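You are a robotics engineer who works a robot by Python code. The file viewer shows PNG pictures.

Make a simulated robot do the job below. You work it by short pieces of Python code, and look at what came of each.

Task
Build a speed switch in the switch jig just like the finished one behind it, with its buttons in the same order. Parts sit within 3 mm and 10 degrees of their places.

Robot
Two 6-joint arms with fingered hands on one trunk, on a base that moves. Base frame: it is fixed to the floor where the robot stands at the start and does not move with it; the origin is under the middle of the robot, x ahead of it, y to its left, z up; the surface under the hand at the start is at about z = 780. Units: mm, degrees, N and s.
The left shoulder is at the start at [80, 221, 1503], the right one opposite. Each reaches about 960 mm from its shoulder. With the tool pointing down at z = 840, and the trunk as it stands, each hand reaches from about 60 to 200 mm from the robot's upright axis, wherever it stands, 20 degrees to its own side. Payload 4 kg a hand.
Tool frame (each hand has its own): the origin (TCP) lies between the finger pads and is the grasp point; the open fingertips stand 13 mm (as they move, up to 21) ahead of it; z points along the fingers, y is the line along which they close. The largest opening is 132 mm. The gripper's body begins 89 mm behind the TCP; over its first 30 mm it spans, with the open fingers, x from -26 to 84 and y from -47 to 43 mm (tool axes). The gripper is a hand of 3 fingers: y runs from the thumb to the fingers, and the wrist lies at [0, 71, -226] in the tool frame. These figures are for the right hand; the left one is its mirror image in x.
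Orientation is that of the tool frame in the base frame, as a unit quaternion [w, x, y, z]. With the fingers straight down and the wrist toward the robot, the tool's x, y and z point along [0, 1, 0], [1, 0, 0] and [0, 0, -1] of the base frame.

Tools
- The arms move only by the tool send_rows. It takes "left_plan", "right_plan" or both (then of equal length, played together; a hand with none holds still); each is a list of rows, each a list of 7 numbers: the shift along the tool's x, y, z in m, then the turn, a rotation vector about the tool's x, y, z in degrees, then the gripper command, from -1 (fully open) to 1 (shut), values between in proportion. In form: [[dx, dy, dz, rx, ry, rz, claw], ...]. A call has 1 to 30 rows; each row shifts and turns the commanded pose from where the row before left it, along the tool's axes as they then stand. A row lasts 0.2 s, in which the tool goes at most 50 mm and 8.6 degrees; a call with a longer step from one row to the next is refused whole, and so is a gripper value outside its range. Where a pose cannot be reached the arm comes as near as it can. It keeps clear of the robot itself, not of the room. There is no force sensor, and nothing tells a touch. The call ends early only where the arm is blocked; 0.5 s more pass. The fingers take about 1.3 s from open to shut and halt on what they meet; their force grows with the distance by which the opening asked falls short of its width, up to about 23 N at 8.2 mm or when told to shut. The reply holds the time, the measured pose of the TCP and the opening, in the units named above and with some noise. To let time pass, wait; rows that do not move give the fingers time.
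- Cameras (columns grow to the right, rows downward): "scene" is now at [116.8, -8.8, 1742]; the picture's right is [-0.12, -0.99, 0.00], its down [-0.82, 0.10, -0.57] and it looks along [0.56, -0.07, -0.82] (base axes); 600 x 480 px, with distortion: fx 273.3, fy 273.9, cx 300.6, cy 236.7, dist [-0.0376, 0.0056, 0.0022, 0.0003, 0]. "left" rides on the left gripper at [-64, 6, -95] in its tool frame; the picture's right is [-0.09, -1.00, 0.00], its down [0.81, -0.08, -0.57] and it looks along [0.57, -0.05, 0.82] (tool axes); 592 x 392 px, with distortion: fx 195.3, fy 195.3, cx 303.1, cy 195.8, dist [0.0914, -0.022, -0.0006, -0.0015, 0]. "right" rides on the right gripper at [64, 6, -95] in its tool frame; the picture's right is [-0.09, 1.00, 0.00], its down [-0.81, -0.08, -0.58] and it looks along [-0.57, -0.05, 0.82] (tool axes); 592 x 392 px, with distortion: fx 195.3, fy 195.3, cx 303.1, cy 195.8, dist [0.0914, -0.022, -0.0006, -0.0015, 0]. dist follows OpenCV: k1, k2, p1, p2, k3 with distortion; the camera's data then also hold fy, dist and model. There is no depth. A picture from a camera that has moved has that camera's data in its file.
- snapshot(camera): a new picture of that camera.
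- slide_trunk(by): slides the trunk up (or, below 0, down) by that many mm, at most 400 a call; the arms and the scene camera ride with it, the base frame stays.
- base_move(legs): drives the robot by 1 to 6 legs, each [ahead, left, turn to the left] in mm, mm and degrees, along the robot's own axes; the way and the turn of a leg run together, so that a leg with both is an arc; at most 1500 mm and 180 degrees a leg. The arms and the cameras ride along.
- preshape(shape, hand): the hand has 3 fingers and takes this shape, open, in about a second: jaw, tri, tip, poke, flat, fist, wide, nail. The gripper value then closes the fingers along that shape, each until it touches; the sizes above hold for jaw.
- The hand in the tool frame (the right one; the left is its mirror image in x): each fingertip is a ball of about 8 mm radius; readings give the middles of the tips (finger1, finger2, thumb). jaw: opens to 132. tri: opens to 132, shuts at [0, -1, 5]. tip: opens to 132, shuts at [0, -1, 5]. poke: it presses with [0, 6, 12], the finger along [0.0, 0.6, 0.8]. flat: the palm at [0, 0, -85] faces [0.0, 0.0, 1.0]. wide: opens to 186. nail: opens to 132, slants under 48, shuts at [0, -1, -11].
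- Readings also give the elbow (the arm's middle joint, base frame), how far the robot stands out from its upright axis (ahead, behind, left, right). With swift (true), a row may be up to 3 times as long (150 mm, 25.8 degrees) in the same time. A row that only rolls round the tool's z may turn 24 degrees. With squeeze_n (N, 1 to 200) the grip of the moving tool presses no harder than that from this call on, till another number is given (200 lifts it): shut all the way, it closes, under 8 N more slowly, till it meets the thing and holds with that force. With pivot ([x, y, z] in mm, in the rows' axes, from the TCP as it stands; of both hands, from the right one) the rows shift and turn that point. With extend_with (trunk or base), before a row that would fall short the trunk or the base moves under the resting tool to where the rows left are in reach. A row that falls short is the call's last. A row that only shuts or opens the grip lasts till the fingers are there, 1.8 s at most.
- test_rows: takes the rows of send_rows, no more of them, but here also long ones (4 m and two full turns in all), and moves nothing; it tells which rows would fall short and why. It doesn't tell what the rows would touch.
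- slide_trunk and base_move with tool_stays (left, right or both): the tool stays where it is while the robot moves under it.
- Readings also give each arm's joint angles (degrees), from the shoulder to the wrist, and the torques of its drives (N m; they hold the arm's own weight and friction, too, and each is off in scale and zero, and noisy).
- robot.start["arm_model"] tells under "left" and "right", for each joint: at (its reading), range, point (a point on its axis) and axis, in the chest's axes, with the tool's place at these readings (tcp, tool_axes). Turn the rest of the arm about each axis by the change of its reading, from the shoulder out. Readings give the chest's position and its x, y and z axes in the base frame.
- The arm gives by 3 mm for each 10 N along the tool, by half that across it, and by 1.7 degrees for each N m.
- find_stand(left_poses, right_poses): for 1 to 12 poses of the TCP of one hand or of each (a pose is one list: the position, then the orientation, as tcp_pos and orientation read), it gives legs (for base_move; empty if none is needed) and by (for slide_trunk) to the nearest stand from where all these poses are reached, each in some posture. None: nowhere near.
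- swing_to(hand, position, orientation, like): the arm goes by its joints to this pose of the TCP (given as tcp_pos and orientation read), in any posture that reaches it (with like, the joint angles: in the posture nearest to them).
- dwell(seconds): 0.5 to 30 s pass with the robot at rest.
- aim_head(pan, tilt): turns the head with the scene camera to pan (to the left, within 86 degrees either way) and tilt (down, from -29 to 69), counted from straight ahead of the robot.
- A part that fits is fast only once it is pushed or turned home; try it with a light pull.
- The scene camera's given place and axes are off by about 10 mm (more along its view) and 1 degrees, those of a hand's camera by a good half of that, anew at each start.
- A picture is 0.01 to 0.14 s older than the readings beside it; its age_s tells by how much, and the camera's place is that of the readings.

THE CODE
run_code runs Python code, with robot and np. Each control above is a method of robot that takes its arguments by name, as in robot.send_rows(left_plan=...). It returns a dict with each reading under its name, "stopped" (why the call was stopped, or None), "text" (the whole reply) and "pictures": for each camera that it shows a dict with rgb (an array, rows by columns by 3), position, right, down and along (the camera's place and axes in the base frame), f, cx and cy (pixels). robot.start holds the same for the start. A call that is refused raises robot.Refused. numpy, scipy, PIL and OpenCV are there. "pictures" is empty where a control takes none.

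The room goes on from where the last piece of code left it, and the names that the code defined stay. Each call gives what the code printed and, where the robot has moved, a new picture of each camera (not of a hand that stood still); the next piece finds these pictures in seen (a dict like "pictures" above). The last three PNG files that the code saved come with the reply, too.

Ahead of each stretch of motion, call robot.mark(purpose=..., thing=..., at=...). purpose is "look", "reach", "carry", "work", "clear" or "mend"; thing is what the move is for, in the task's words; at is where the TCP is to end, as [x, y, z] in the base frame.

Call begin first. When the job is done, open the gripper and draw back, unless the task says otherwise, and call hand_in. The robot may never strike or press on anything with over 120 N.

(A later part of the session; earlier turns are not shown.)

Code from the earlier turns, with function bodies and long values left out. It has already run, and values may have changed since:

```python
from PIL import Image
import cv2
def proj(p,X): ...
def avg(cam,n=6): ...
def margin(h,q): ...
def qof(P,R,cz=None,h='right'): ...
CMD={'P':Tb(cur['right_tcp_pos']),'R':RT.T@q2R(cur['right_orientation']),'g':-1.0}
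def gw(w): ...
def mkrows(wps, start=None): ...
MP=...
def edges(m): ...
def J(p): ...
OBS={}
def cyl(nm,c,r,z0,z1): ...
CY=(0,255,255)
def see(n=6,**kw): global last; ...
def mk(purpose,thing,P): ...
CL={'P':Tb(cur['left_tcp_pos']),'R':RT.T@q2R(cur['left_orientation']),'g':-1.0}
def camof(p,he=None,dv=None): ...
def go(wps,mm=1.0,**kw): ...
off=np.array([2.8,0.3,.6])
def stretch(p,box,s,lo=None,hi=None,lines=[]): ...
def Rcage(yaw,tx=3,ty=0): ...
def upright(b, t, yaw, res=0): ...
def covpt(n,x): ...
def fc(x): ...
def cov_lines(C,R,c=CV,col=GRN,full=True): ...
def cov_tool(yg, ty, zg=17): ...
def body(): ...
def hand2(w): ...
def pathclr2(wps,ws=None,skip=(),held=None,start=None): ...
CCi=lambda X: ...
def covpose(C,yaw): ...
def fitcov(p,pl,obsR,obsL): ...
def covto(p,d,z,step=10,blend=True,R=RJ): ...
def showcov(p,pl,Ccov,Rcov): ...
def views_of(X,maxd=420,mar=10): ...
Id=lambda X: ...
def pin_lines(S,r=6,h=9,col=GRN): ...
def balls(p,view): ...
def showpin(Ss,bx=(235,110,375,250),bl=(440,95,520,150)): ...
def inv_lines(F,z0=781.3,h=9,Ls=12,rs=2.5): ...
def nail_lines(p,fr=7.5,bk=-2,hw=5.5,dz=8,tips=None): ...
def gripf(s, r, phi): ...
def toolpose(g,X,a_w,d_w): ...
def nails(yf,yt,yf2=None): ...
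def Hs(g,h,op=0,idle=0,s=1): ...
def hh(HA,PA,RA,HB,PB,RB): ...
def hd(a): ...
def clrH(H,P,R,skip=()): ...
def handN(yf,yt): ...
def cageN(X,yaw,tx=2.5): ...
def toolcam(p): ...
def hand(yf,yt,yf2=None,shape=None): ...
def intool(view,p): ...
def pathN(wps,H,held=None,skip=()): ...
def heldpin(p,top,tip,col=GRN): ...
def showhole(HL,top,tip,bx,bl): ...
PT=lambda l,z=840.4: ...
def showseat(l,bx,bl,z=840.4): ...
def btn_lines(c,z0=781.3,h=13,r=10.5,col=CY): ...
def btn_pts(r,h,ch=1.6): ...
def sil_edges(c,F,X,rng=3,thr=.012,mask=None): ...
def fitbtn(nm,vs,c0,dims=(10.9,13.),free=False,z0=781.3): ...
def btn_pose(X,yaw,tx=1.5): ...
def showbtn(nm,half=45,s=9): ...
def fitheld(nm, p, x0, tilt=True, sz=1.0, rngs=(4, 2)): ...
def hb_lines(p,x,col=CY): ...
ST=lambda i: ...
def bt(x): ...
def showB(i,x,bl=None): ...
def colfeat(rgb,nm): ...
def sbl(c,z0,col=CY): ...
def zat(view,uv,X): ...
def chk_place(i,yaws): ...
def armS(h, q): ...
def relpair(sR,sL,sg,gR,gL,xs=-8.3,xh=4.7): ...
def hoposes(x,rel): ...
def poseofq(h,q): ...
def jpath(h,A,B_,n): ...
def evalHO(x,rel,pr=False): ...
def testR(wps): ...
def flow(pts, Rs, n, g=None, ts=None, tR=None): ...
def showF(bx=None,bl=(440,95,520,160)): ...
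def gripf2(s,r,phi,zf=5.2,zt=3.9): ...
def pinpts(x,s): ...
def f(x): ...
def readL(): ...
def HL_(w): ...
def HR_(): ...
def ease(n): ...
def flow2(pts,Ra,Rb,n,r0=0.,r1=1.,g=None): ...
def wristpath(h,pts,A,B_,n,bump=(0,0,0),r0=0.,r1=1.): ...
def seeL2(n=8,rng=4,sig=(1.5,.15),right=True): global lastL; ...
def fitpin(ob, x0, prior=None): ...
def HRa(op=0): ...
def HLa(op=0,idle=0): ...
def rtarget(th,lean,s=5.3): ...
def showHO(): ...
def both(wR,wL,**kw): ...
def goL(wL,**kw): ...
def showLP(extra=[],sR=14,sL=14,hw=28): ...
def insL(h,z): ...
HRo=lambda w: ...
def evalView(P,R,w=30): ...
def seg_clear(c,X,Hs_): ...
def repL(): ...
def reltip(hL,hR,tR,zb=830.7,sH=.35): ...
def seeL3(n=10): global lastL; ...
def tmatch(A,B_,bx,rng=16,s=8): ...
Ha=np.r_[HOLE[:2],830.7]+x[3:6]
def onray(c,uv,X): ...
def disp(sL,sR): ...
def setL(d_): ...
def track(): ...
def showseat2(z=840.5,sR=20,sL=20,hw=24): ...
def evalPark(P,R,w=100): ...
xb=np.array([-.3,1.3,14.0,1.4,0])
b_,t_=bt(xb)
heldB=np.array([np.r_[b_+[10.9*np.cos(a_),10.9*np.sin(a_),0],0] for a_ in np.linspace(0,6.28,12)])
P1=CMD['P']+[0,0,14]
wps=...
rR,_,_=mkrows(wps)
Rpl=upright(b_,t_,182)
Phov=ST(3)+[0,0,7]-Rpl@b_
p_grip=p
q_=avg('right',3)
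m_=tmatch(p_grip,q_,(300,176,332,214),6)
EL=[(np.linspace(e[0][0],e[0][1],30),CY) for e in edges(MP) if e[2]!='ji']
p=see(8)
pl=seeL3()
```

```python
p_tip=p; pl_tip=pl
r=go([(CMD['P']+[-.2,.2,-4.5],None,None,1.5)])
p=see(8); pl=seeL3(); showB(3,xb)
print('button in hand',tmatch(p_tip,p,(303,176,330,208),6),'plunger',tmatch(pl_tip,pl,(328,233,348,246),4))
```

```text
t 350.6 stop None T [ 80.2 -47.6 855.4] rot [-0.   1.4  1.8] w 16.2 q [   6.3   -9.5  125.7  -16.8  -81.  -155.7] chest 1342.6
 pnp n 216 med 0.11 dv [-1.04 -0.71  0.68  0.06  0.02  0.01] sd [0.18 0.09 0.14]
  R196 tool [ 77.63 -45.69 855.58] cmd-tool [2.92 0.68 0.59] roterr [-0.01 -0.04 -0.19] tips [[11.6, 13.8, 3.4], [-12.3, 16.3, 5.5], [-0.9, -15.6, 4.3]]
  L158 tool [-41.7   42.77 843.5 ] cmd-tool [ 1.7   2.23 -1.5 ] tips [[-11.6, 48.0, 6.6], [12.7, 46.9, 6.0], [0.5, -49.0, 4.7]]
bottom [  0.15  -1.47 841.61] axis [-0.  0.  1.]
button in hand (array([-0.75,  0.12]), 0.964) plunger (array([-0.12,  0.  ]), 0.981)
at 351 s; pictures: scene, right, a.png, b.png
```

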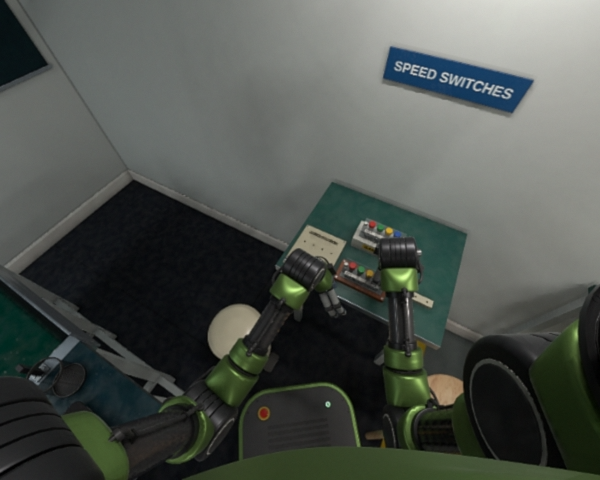

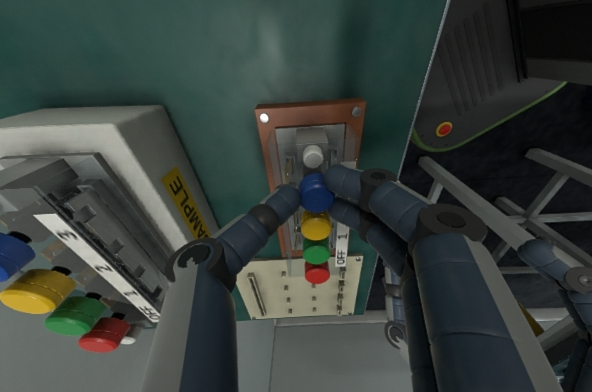

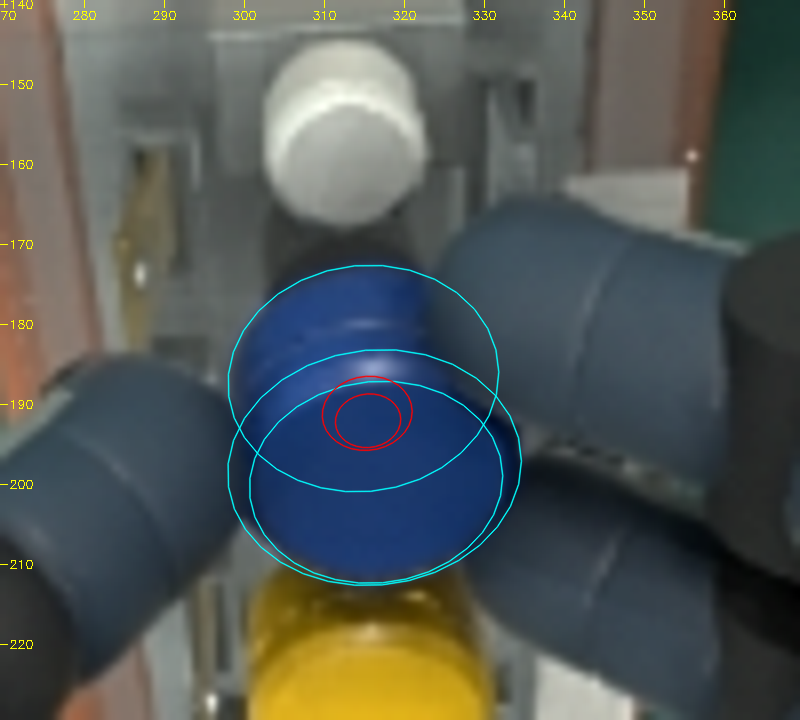

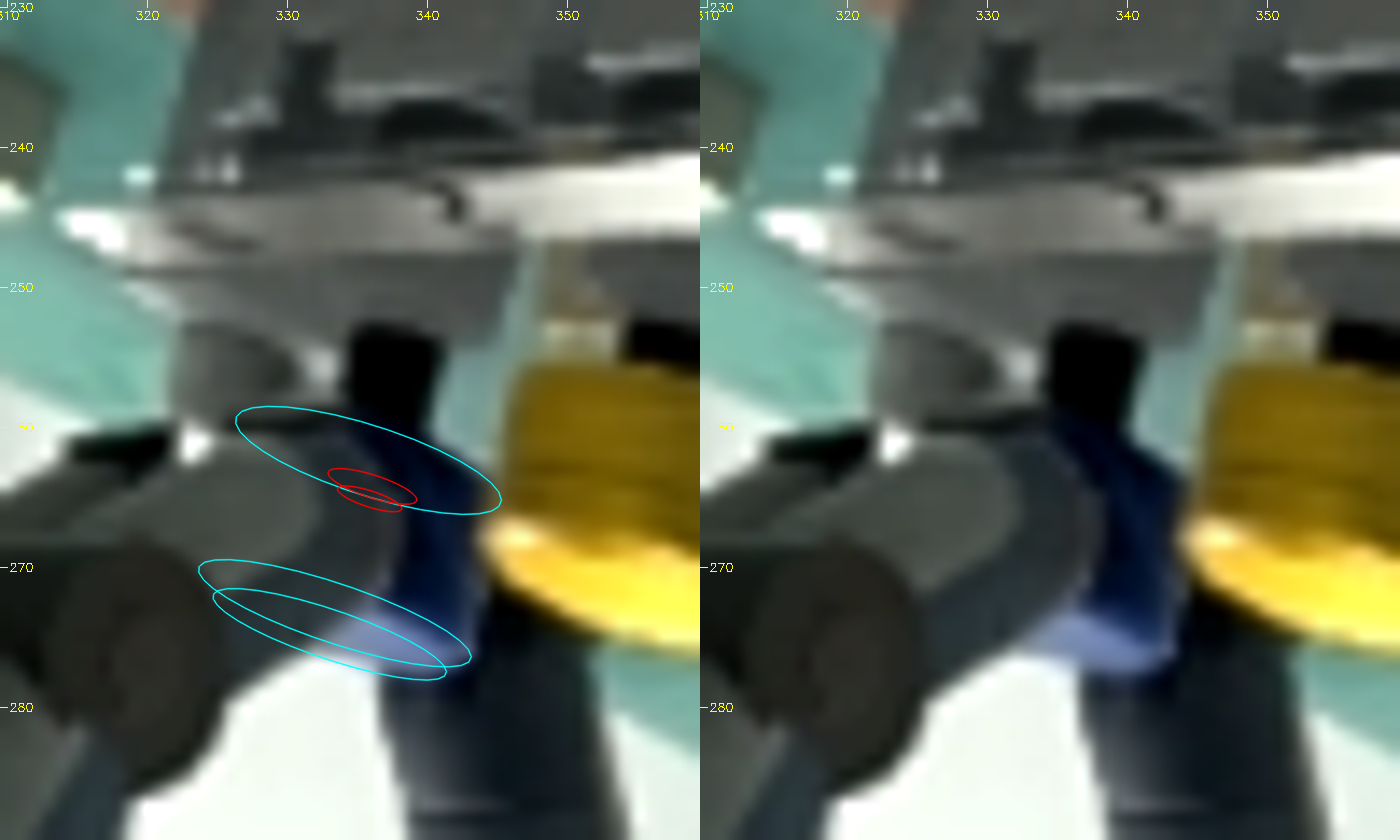

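```python
r=go([(CMD['P']+[0,1.3,-1.],None,None,2),(CMD['P']+[0,1.4,-4.7],None,None,1.5)])
p=see(8); pl=seeL3(); showB(3,xb)
print('button in hand',tmatch(p_tip,p,(303,176,330,208),6),'plunger',tmatch(pl_tip,pl,(328,233,348,246),4))
```

```text
t 352.1 stop None T [ 80.8 -44.7 850.7] rot [0.  1.2 1.8] w 16.5 q [   6.1   -9.5  124.8  -16.9  -80.2 -155.3] chest 1342.7
 pnp n 221 med 0.11 dv [ 0.13 -0.08  0.99  0.06 -0.04  0.06] sd [0.18 0.08 0.13]
  R197 tool [ 78.2  -44.03 850.71] cmd-tool [2.35 0.43 0.76] roterr [ 0.01 -0.12 -0.21] tips [[11.6, 13.8, 3.4], [-12.3, 16.3, 5.5], [-0.9, -15.6, 4.3]]
  L159 tool [-41.82  42.82 843.51] cmd-tool [ 1.82  2.18 -1.51] tips [[-11.6, 48.0, 6.6], [12.7, 46.9, 6.0], [0.5, -49.0, 4.7]]
bottom [  0.73   0.19 836.74] axis [-0. -0.  1.]
button in hand (array([-1.  ,  0.62]), 0.926) plunger (array([0.  , 0.12]), 0.923)
at 352 s; pictures: scene, right, a.png, b.png
```

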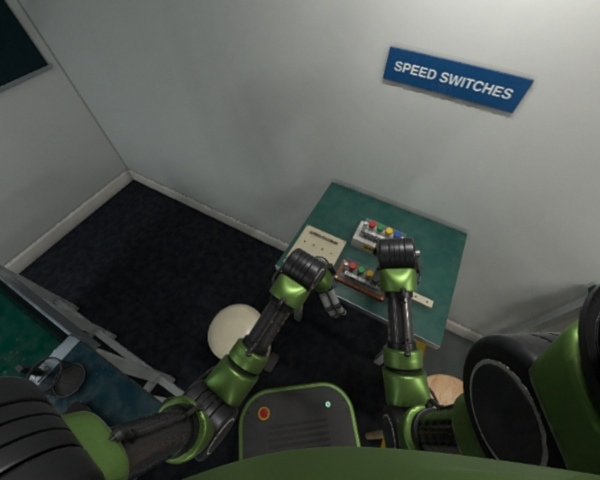

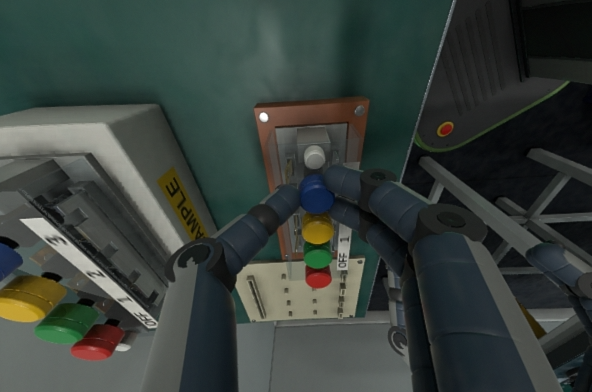

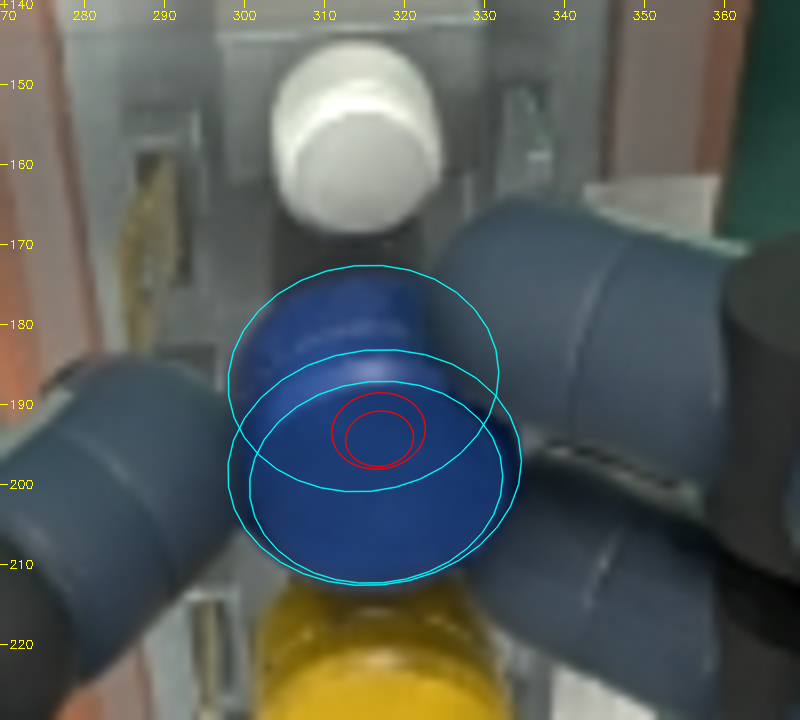

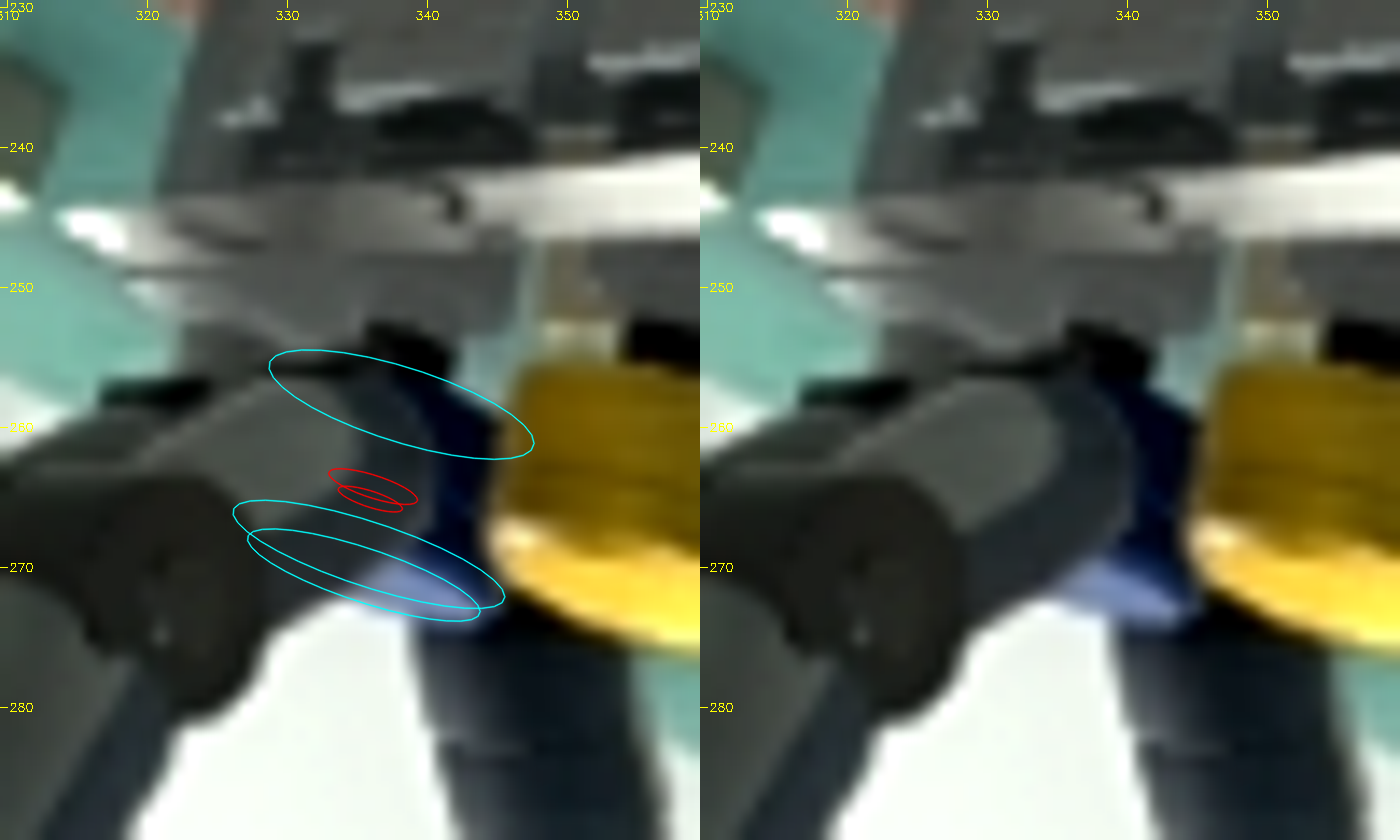

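```python
L=[]
for i in range(4): L+=sbl(ST(i),837.)
L+=pin_lines(np.r_[Ha[:2],840.6])
Image.fromarray(np.concatenate([stretch(pl,(312,238,402,288),20,lines=L),stretch(pl,(312,238,402,288),20)],0)).save('b.png')
```

```text
at 352 s; pictures: b.png
```

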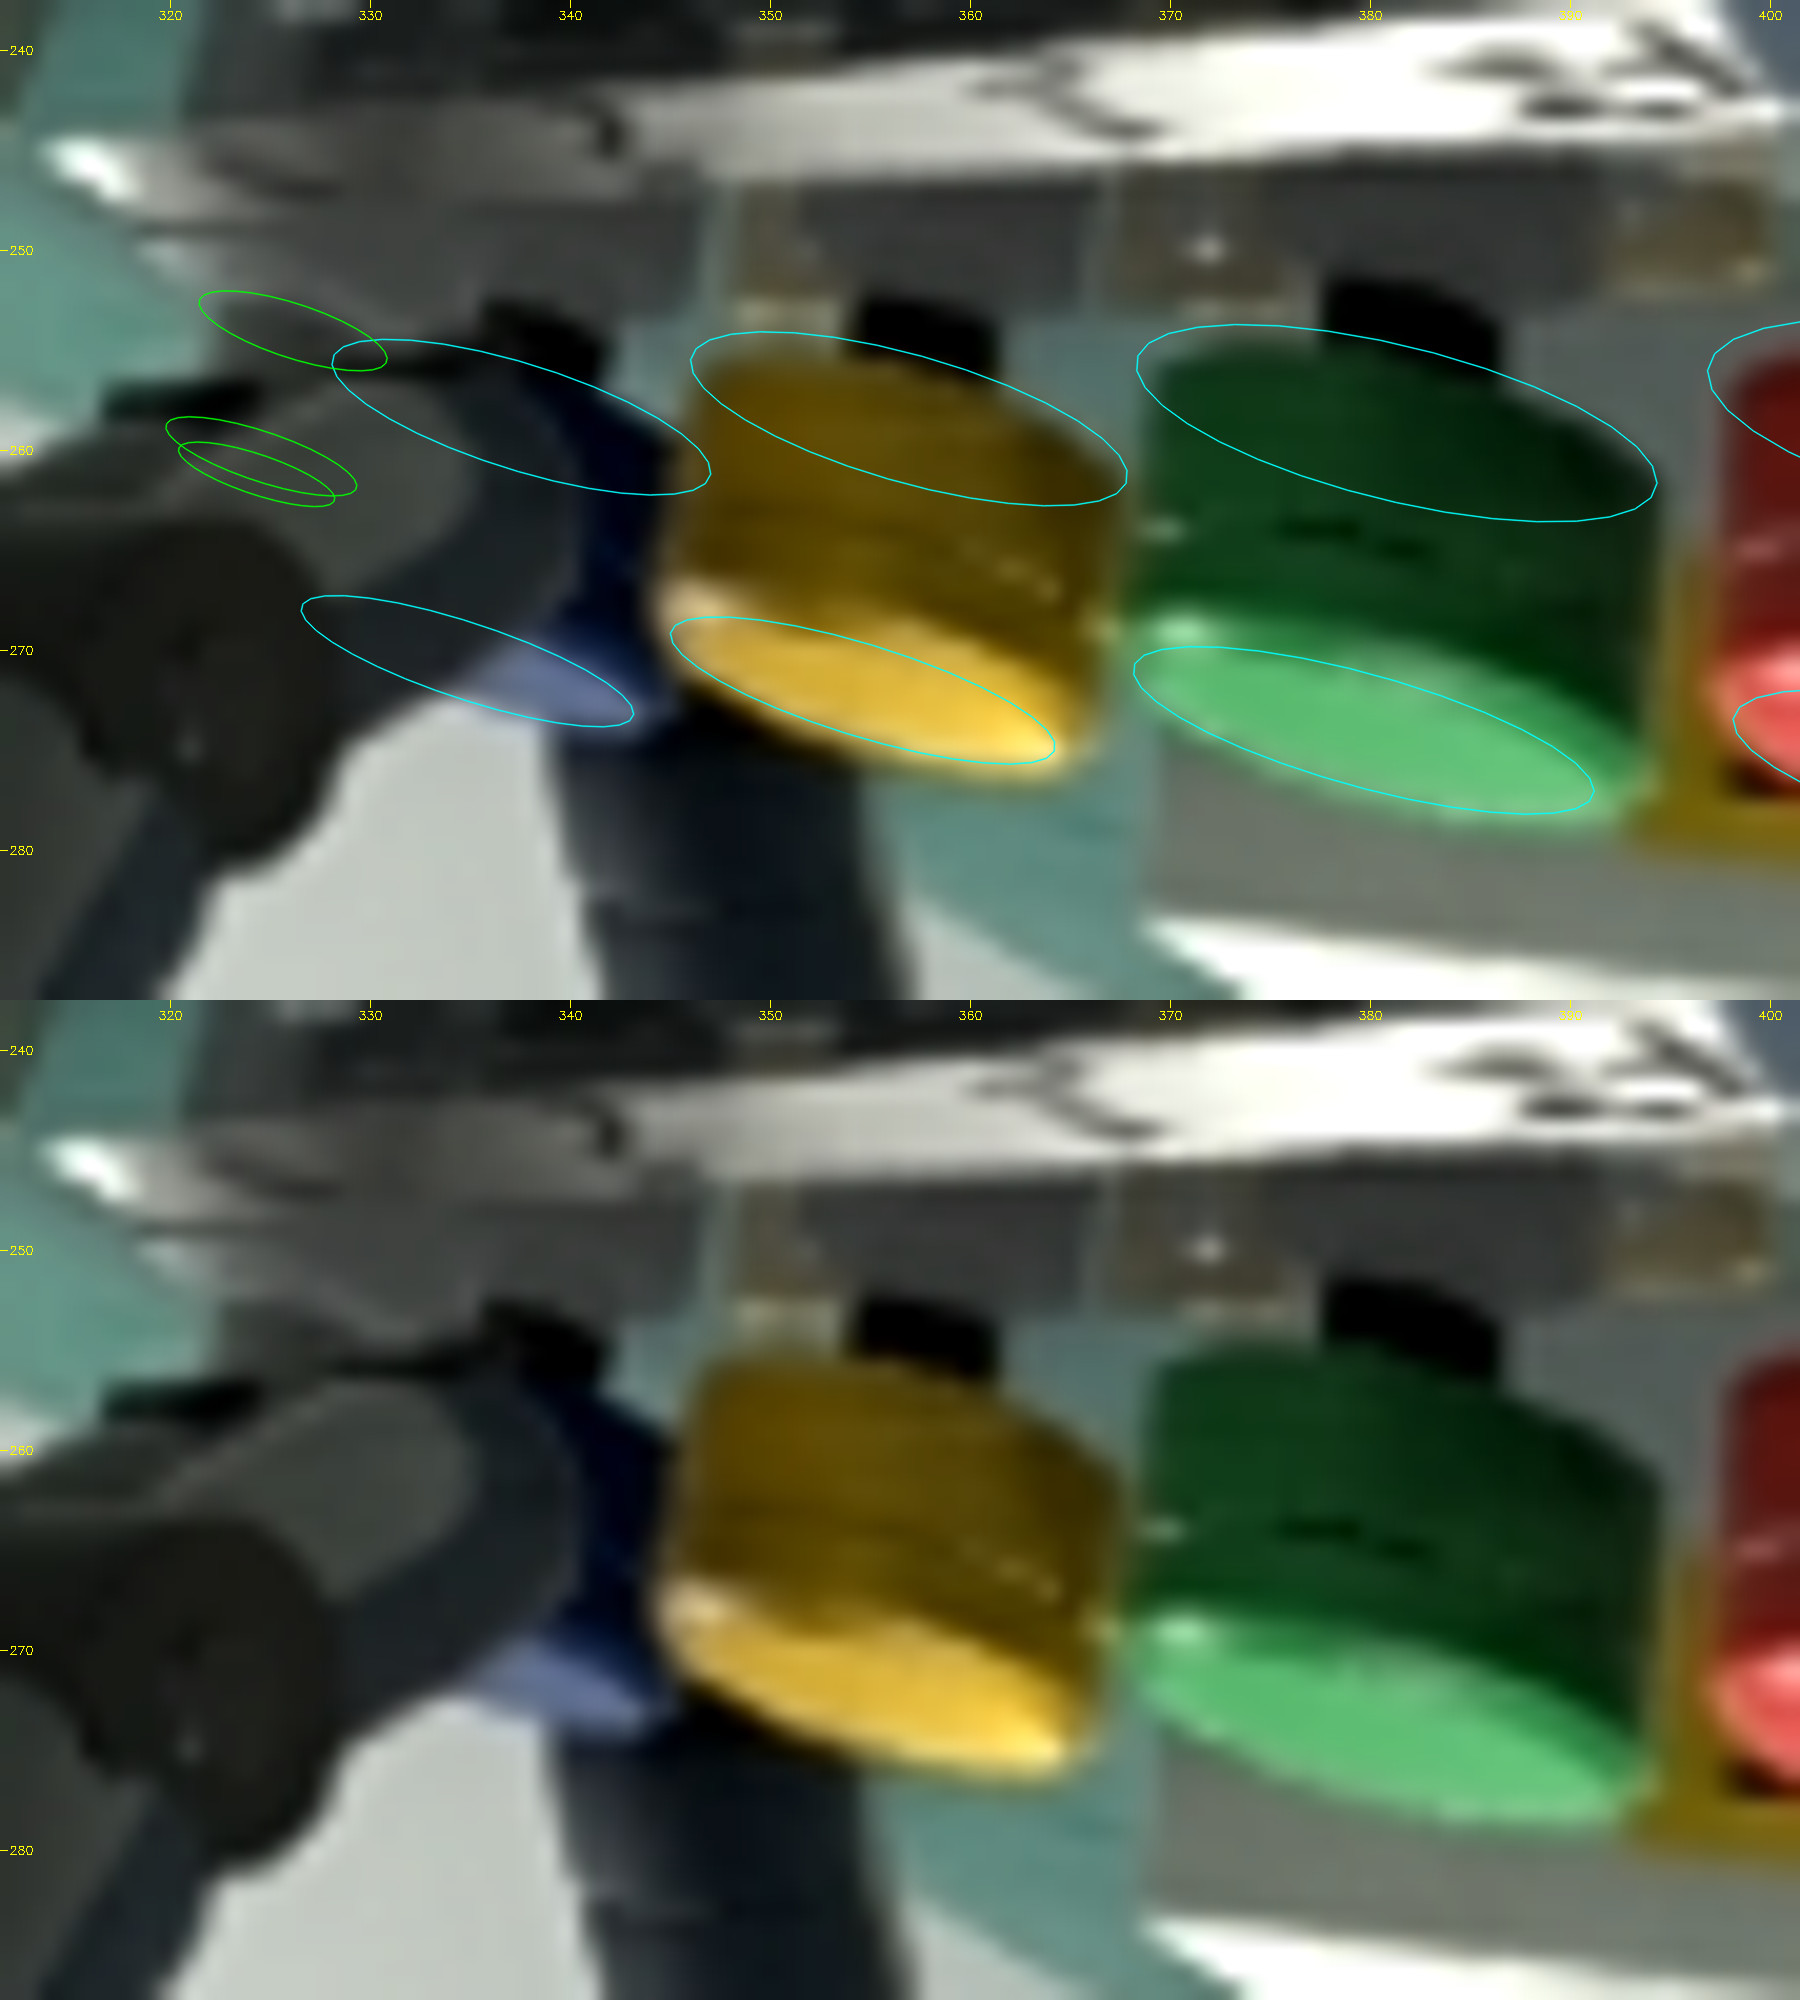

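```python
cyl('jb3',ST(3)[:2],10.9,837,851)
P0=CMD['P'].copy(); Pend=np.array([5,-85,915.]); Rend=Rcage(168)
wps=[(None,None,gw(26)),(P0+[0,0,6],None,gw(28),6),(P0+[0,0,18],None,gw(32),12)]+flow2([P0+[0,0,18],P0+[-14,-8,45],Pend+off],CMD['R'],Rend,6,g=lambda t: gw(32+60*t))
pathclr2(wps); rR,pR,_=mkrows(wps); t=robot.test_rows(right_plan=rR)['text']; print(t[:80])
print('pair',[round(hh(HRo((1-row[6])*66),P-off,R,HL_(80),CL['P'],CL['R'])) for row,(P,R) in zip(rR,pR)])
```

```text
9 clear 4:jb3 5:jb3 12:jb3 21 33 41 49 57 64
 margin [17, 16, 16, 17, 16, 13, 10, 7, 6]
every row is in reach
right fingertips at the last pose, as now bent (base frame
pair [97, 99, 103, 101, 97, 89, 80, 74, 73]
at 352 s; pictures: scene
```

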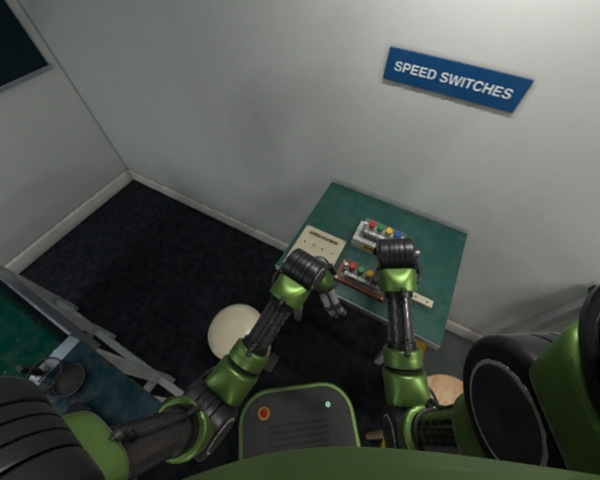

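```python
Pend=np.array([35,-110,910.]); Rend=Rcage(165)
wps=[(None,None,gw(26)),(P0+[0,0,6],None,gw(28),6),(P0+[0,0,18],None,gw(32),12)]+flow2([P0+[0,0,18],P0+[-10,-12,43],Pend+off],CMD['R'],Rend,6,g=lambda t: gw(32+60*t))
pathclr2(wps); rR,pR,_=mkrows(wps); t=robot.test_rows(right_plan=rR)['text']; assert t.startswith('every row'),t
mk('clear','blue button',Pend)
r=go(wps)
p=see(10); pl=seeL3()
L=[]
for i in range(4): L+=sbl(ST(i),837.)
L+=pin_lines(np.r_[Ha[:2],840.6])+pin_lines(PT(62.8,840.6))
Image.fromarray(np.concatenate([stretch(pl,(305,228,425,292),15,lines=L),stretch(pl,(305,228,425,292),15)],0)).save('b.png')
u_=proj(camof(p),J((0,0,825))); print(u_)
bx=(int(u_[0]-65),int(u_[1]-75),int(u_[0]+65),int(u_[1]+65))
Image.fromarray(np.concatenate([stretch(p,bx,7,lines=L),stretch(p,bx,7)],1)).save('a.png')
Image.fromarray(cv2.resize(p['rgb'],None,fx=2.6,fy=2.6,interpolation=cv2.INTER_CUBIC)).save('c.png')
```

```text
9 clear 4:jb3 5:jb3 12:jb3 21 33 42 54 66 74
 margin [17, 16, 16, 17, 17, 14, 12, 10, 8]
t 355.2 stop None T [  37.5 -111.8  910.4] rot [  0.2   3.  -15. ] w 92.0 q [  12.2  -13.4  139.5  -21.8  -94.9 -150.2] chest 1342.6
 pnp n 374 med 0.16 dv [ 0.65  1.76 -0.64  0.11 -0.02 -0.05] sd [0.23 0.17 0.29]
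  R198 tool [  36.38 -109.49  910.13] cmd-tool [ 1.42 -0.21  0.47] roterr [0.02 0.04 0.08] tips [[11.9, 53.2, 4.1], [-11.9, 53.4, 6.2], [0.2, -54.3, 4.3]]
  L160 tool [-41.74  42.85 843.51] cmd-tool [ 1.74  2.15 -1.51] tips [[-11.6, 48.0, 6.6], [12.7, 46.9, 6.0], [0.5, -49.0, 4.7]]
[304.6  232.12]
at 355 s; pictures: scene, right, b.png, a.png, c.png
```

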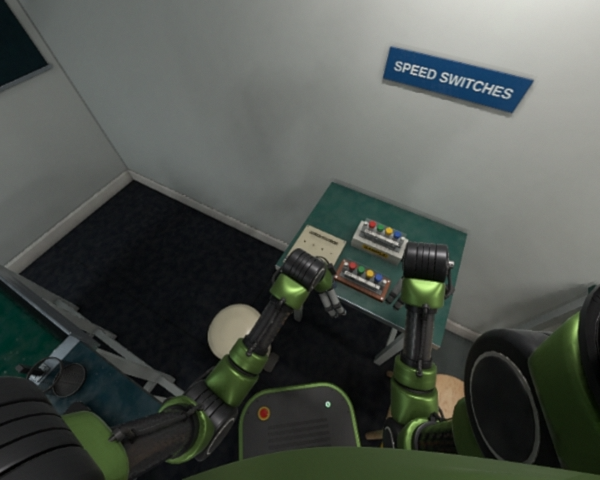

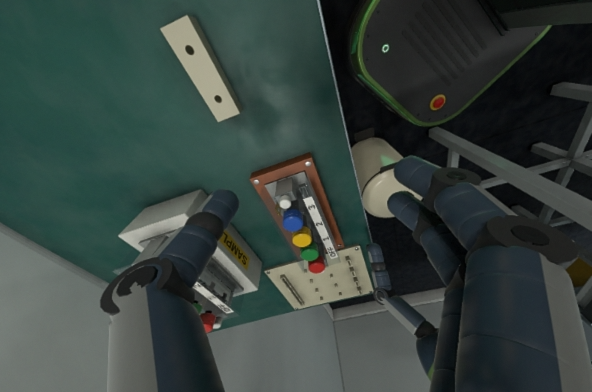

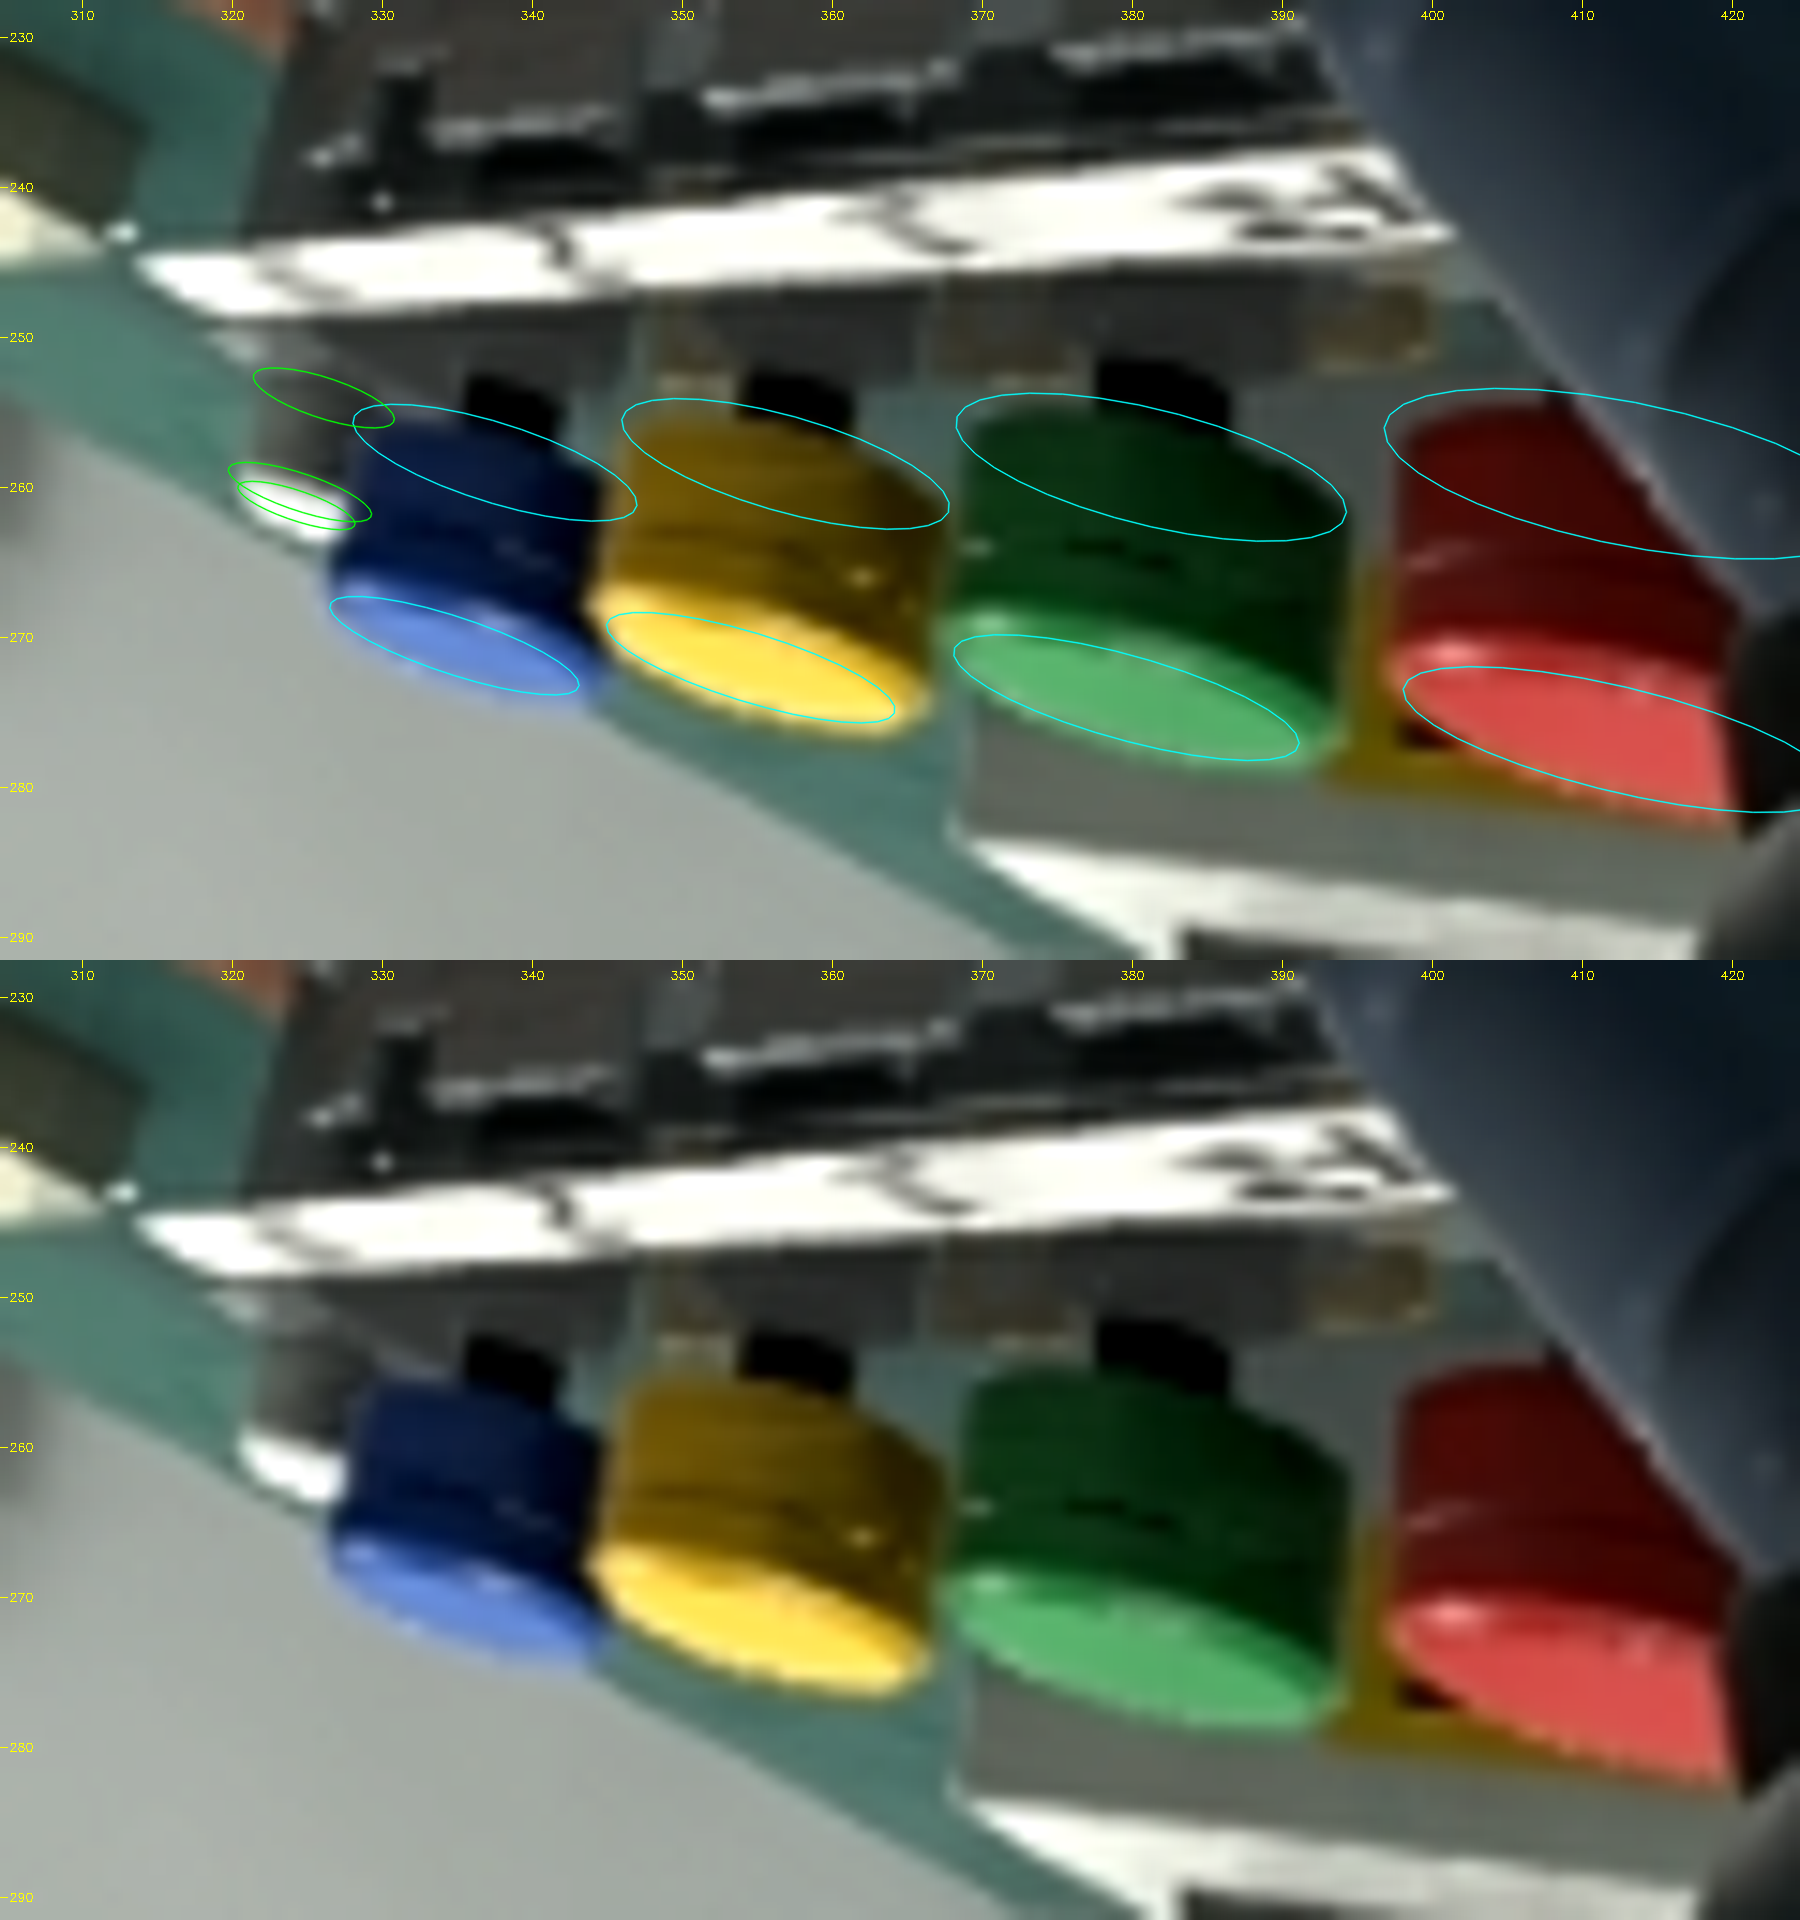

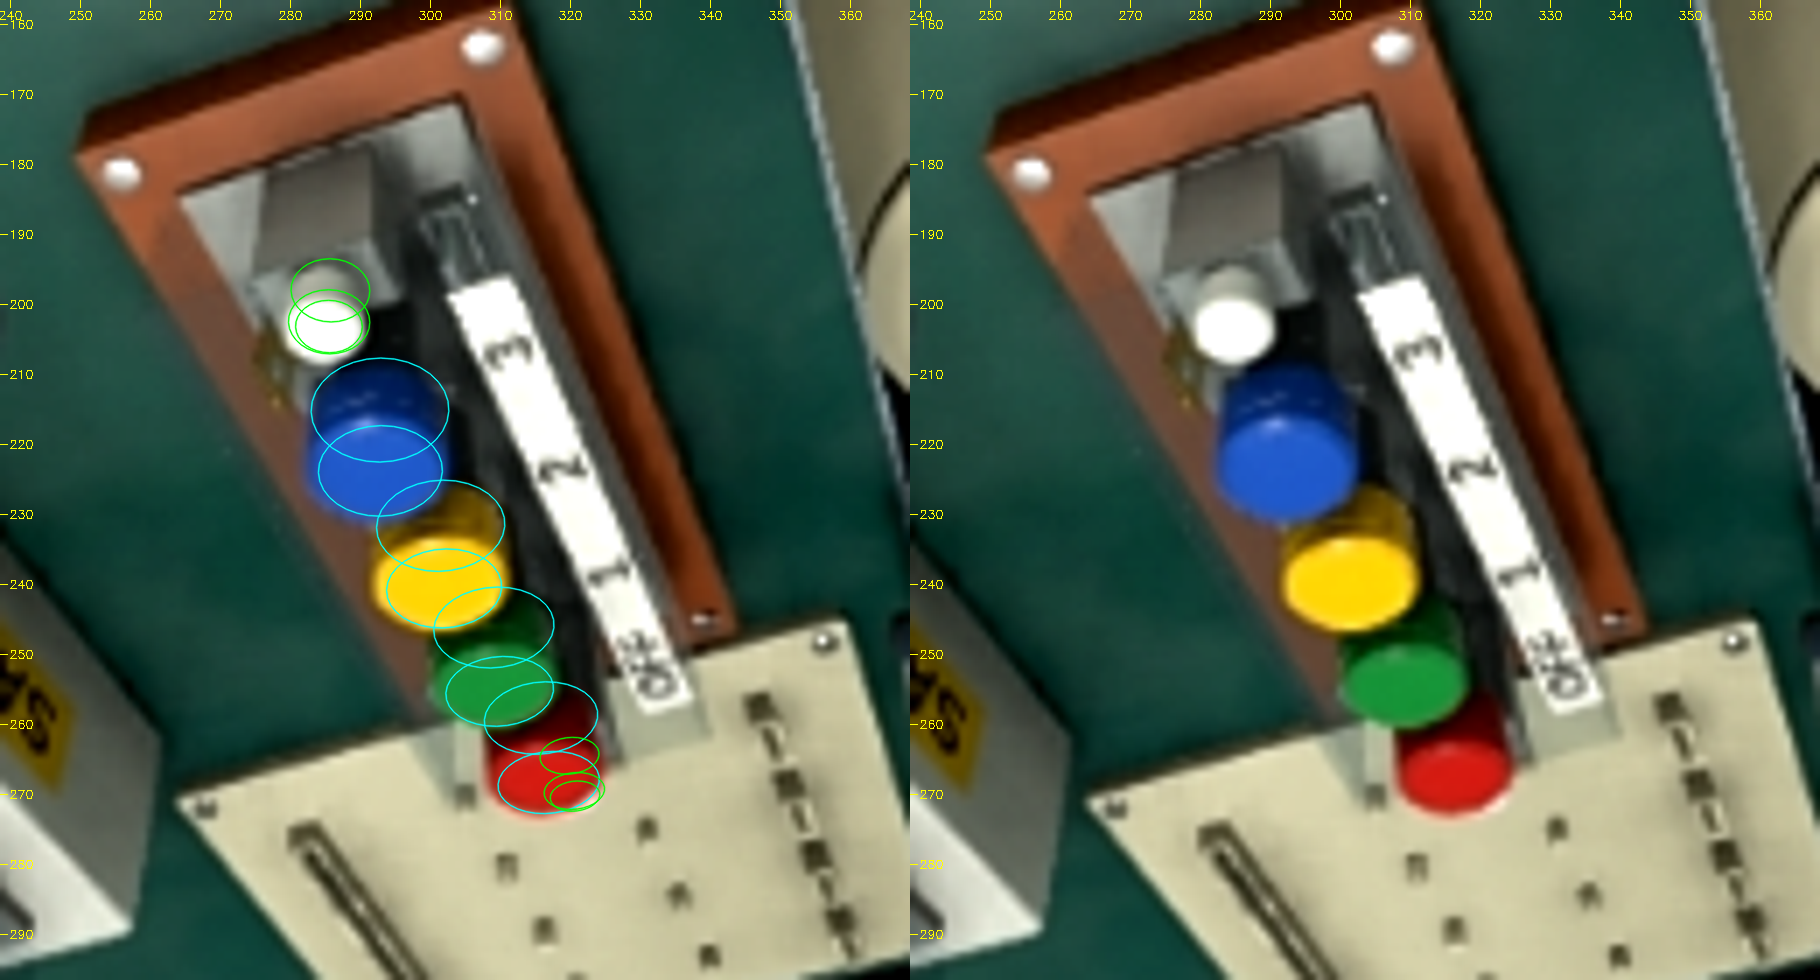

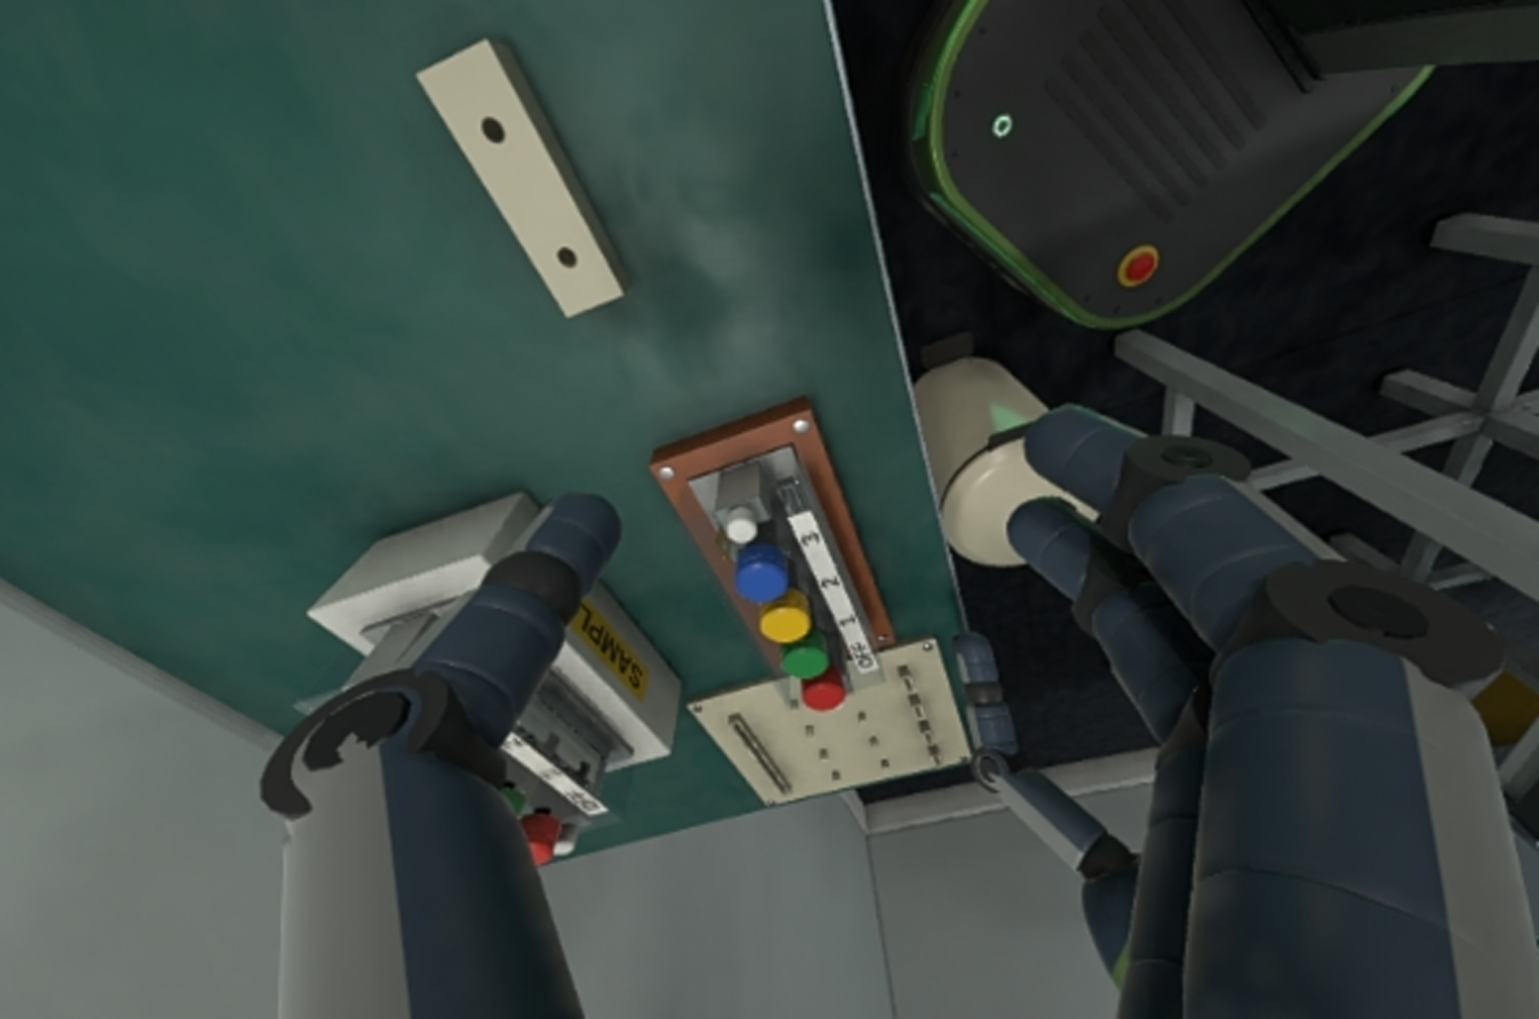

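```python
PLe=CL['P']+[-60,45,45]; PRe=CMD['P']+[10,-45,25]
wL=flow2([CL['P'],CL['P']+[-32,20,18],PLe],CL['R'],CL['R'],5,g=lambda t: gw(80+52*t)); wR=flow2([CMD['P'],CMD['P']+[5,-22,13],PRe],CMD['R'],Rcage(158),5,g=lambda t: gw(92+40*t))
rR,pR,_=mkrows(wR); rL,pL,_=mkrows(wL,CL)
print([clrH(HL_((1-row[6])*66),P,R) for row,(P,R) in zip(rL,pL)],[clrH(HRo((1-row[6])*66),P,R) for row,(P,R) in zip(rR,pR)],[round(margin('right',qof(P,R))) for P,R in pR],[round(margin('left',qof(P,R,h='left'))) for P,R in pL])
t=robot.test_rows(left_plan=rL,right_plan=rR)['text']; print(t[:120])
if t.startswith('every row'):
    mk('clear','speed switch',PLe)
    r=both(wR,wL)
    p=see(10); pl=seeL2(n=10,rng=4,sig=(2.5,.15))
    u_=proj(camof(pl),J((0,0,822))); print(u_)
    Image.fromarray(np.rot90(cv2.resize(pl['rgb'][int(u_[1]-60):int(u_[1]+80),int(u_[0]-70):int(u_[0]+110)],None,fx=9,fy=9,interpolation=cv2.INTER_CUBIC),2)).save('b.png')
    Image.fromarray(np.concatenate([stretch(pl,(int(u_[0]-55),int(u_[1]-35),int(u_[0]+75),int(u_[1]+45)),12,lines=L)],0)).save('a.png')
    s_=avg('scene',10); Image.fromarray(cv2.resize(s_['rgb'][205:320,290:440],None,fx=9,fy=9,interpolation=cv2.INTER_CUBIC)).save('c.png')
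```

```text
[(37.9, 'table'), (45.1, 'table'), (54.8, 'table'), (65.8, 'table'), (74.1, 'table')] [(83.7, 'pinR'), (98.0, 'pinR'), (108.0, 'jcover'), (114.9, 'jcover'), (119.6, 'jcover')] [8, 7, 7, 6, 6] [37, 35, 31, 28, 26]
every row is in reach
left fingertips at the last pose, as now bent (base frame): [[522.0, 152.0, 890.0], [529.0, 131.0,
t 356.8 stop None T [  47.  -154.7  935.4] rot [  0.5   3.  -22.1] w 131.6 q [  21.2  -10.7  142.3  -21.1  -99.5 -153.6] chest 1342.6
t 356.8 stop None T [-102.3   89.4  887.1] rot [-28.9   7.7  34.1] w 131.9 q [ -35.9   -2.7  122.4    2.5  -86.4 -134.9] chest 1342.6
 pnp n 394 med 0.15 dv [-0.81  0.81 -0.92  0.09  0.04 -0.05] sd [0.27 0.2  0.32]
  R199 tool [  46.21 -153.33  935.52] cmd-tool [ 1.59 -1.37  0.08] roterr [-0.09  0.07 -0.05] tips [[12.7, 74.1, 5.6], [-11.9, 74.0, 5.9], [-0.4, -75.0, 4.3]]
 pnpL n 116 med 0.14 dv [ 0.23 -1.87  0.86 -0.01 -0.05  0.27] sd [0.51 0.54 0.94 0.09 0.11 0.09]
  L161 tool [-102.7    88.21  887.53] read [-102.34   89.36  887.1 ] cmd-tool [ 2.7   1.79 -0.53] roterr [-0.1   0.42  0.24] tips [[-11.5, 74.1, 4.9], [12.7, 74.1, 4.8], [-0.4, -74.7, 4.2]]
[374.81 235.15]
at 357 s; pictures: scene, right, left, b.png, a.png, c.png
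```

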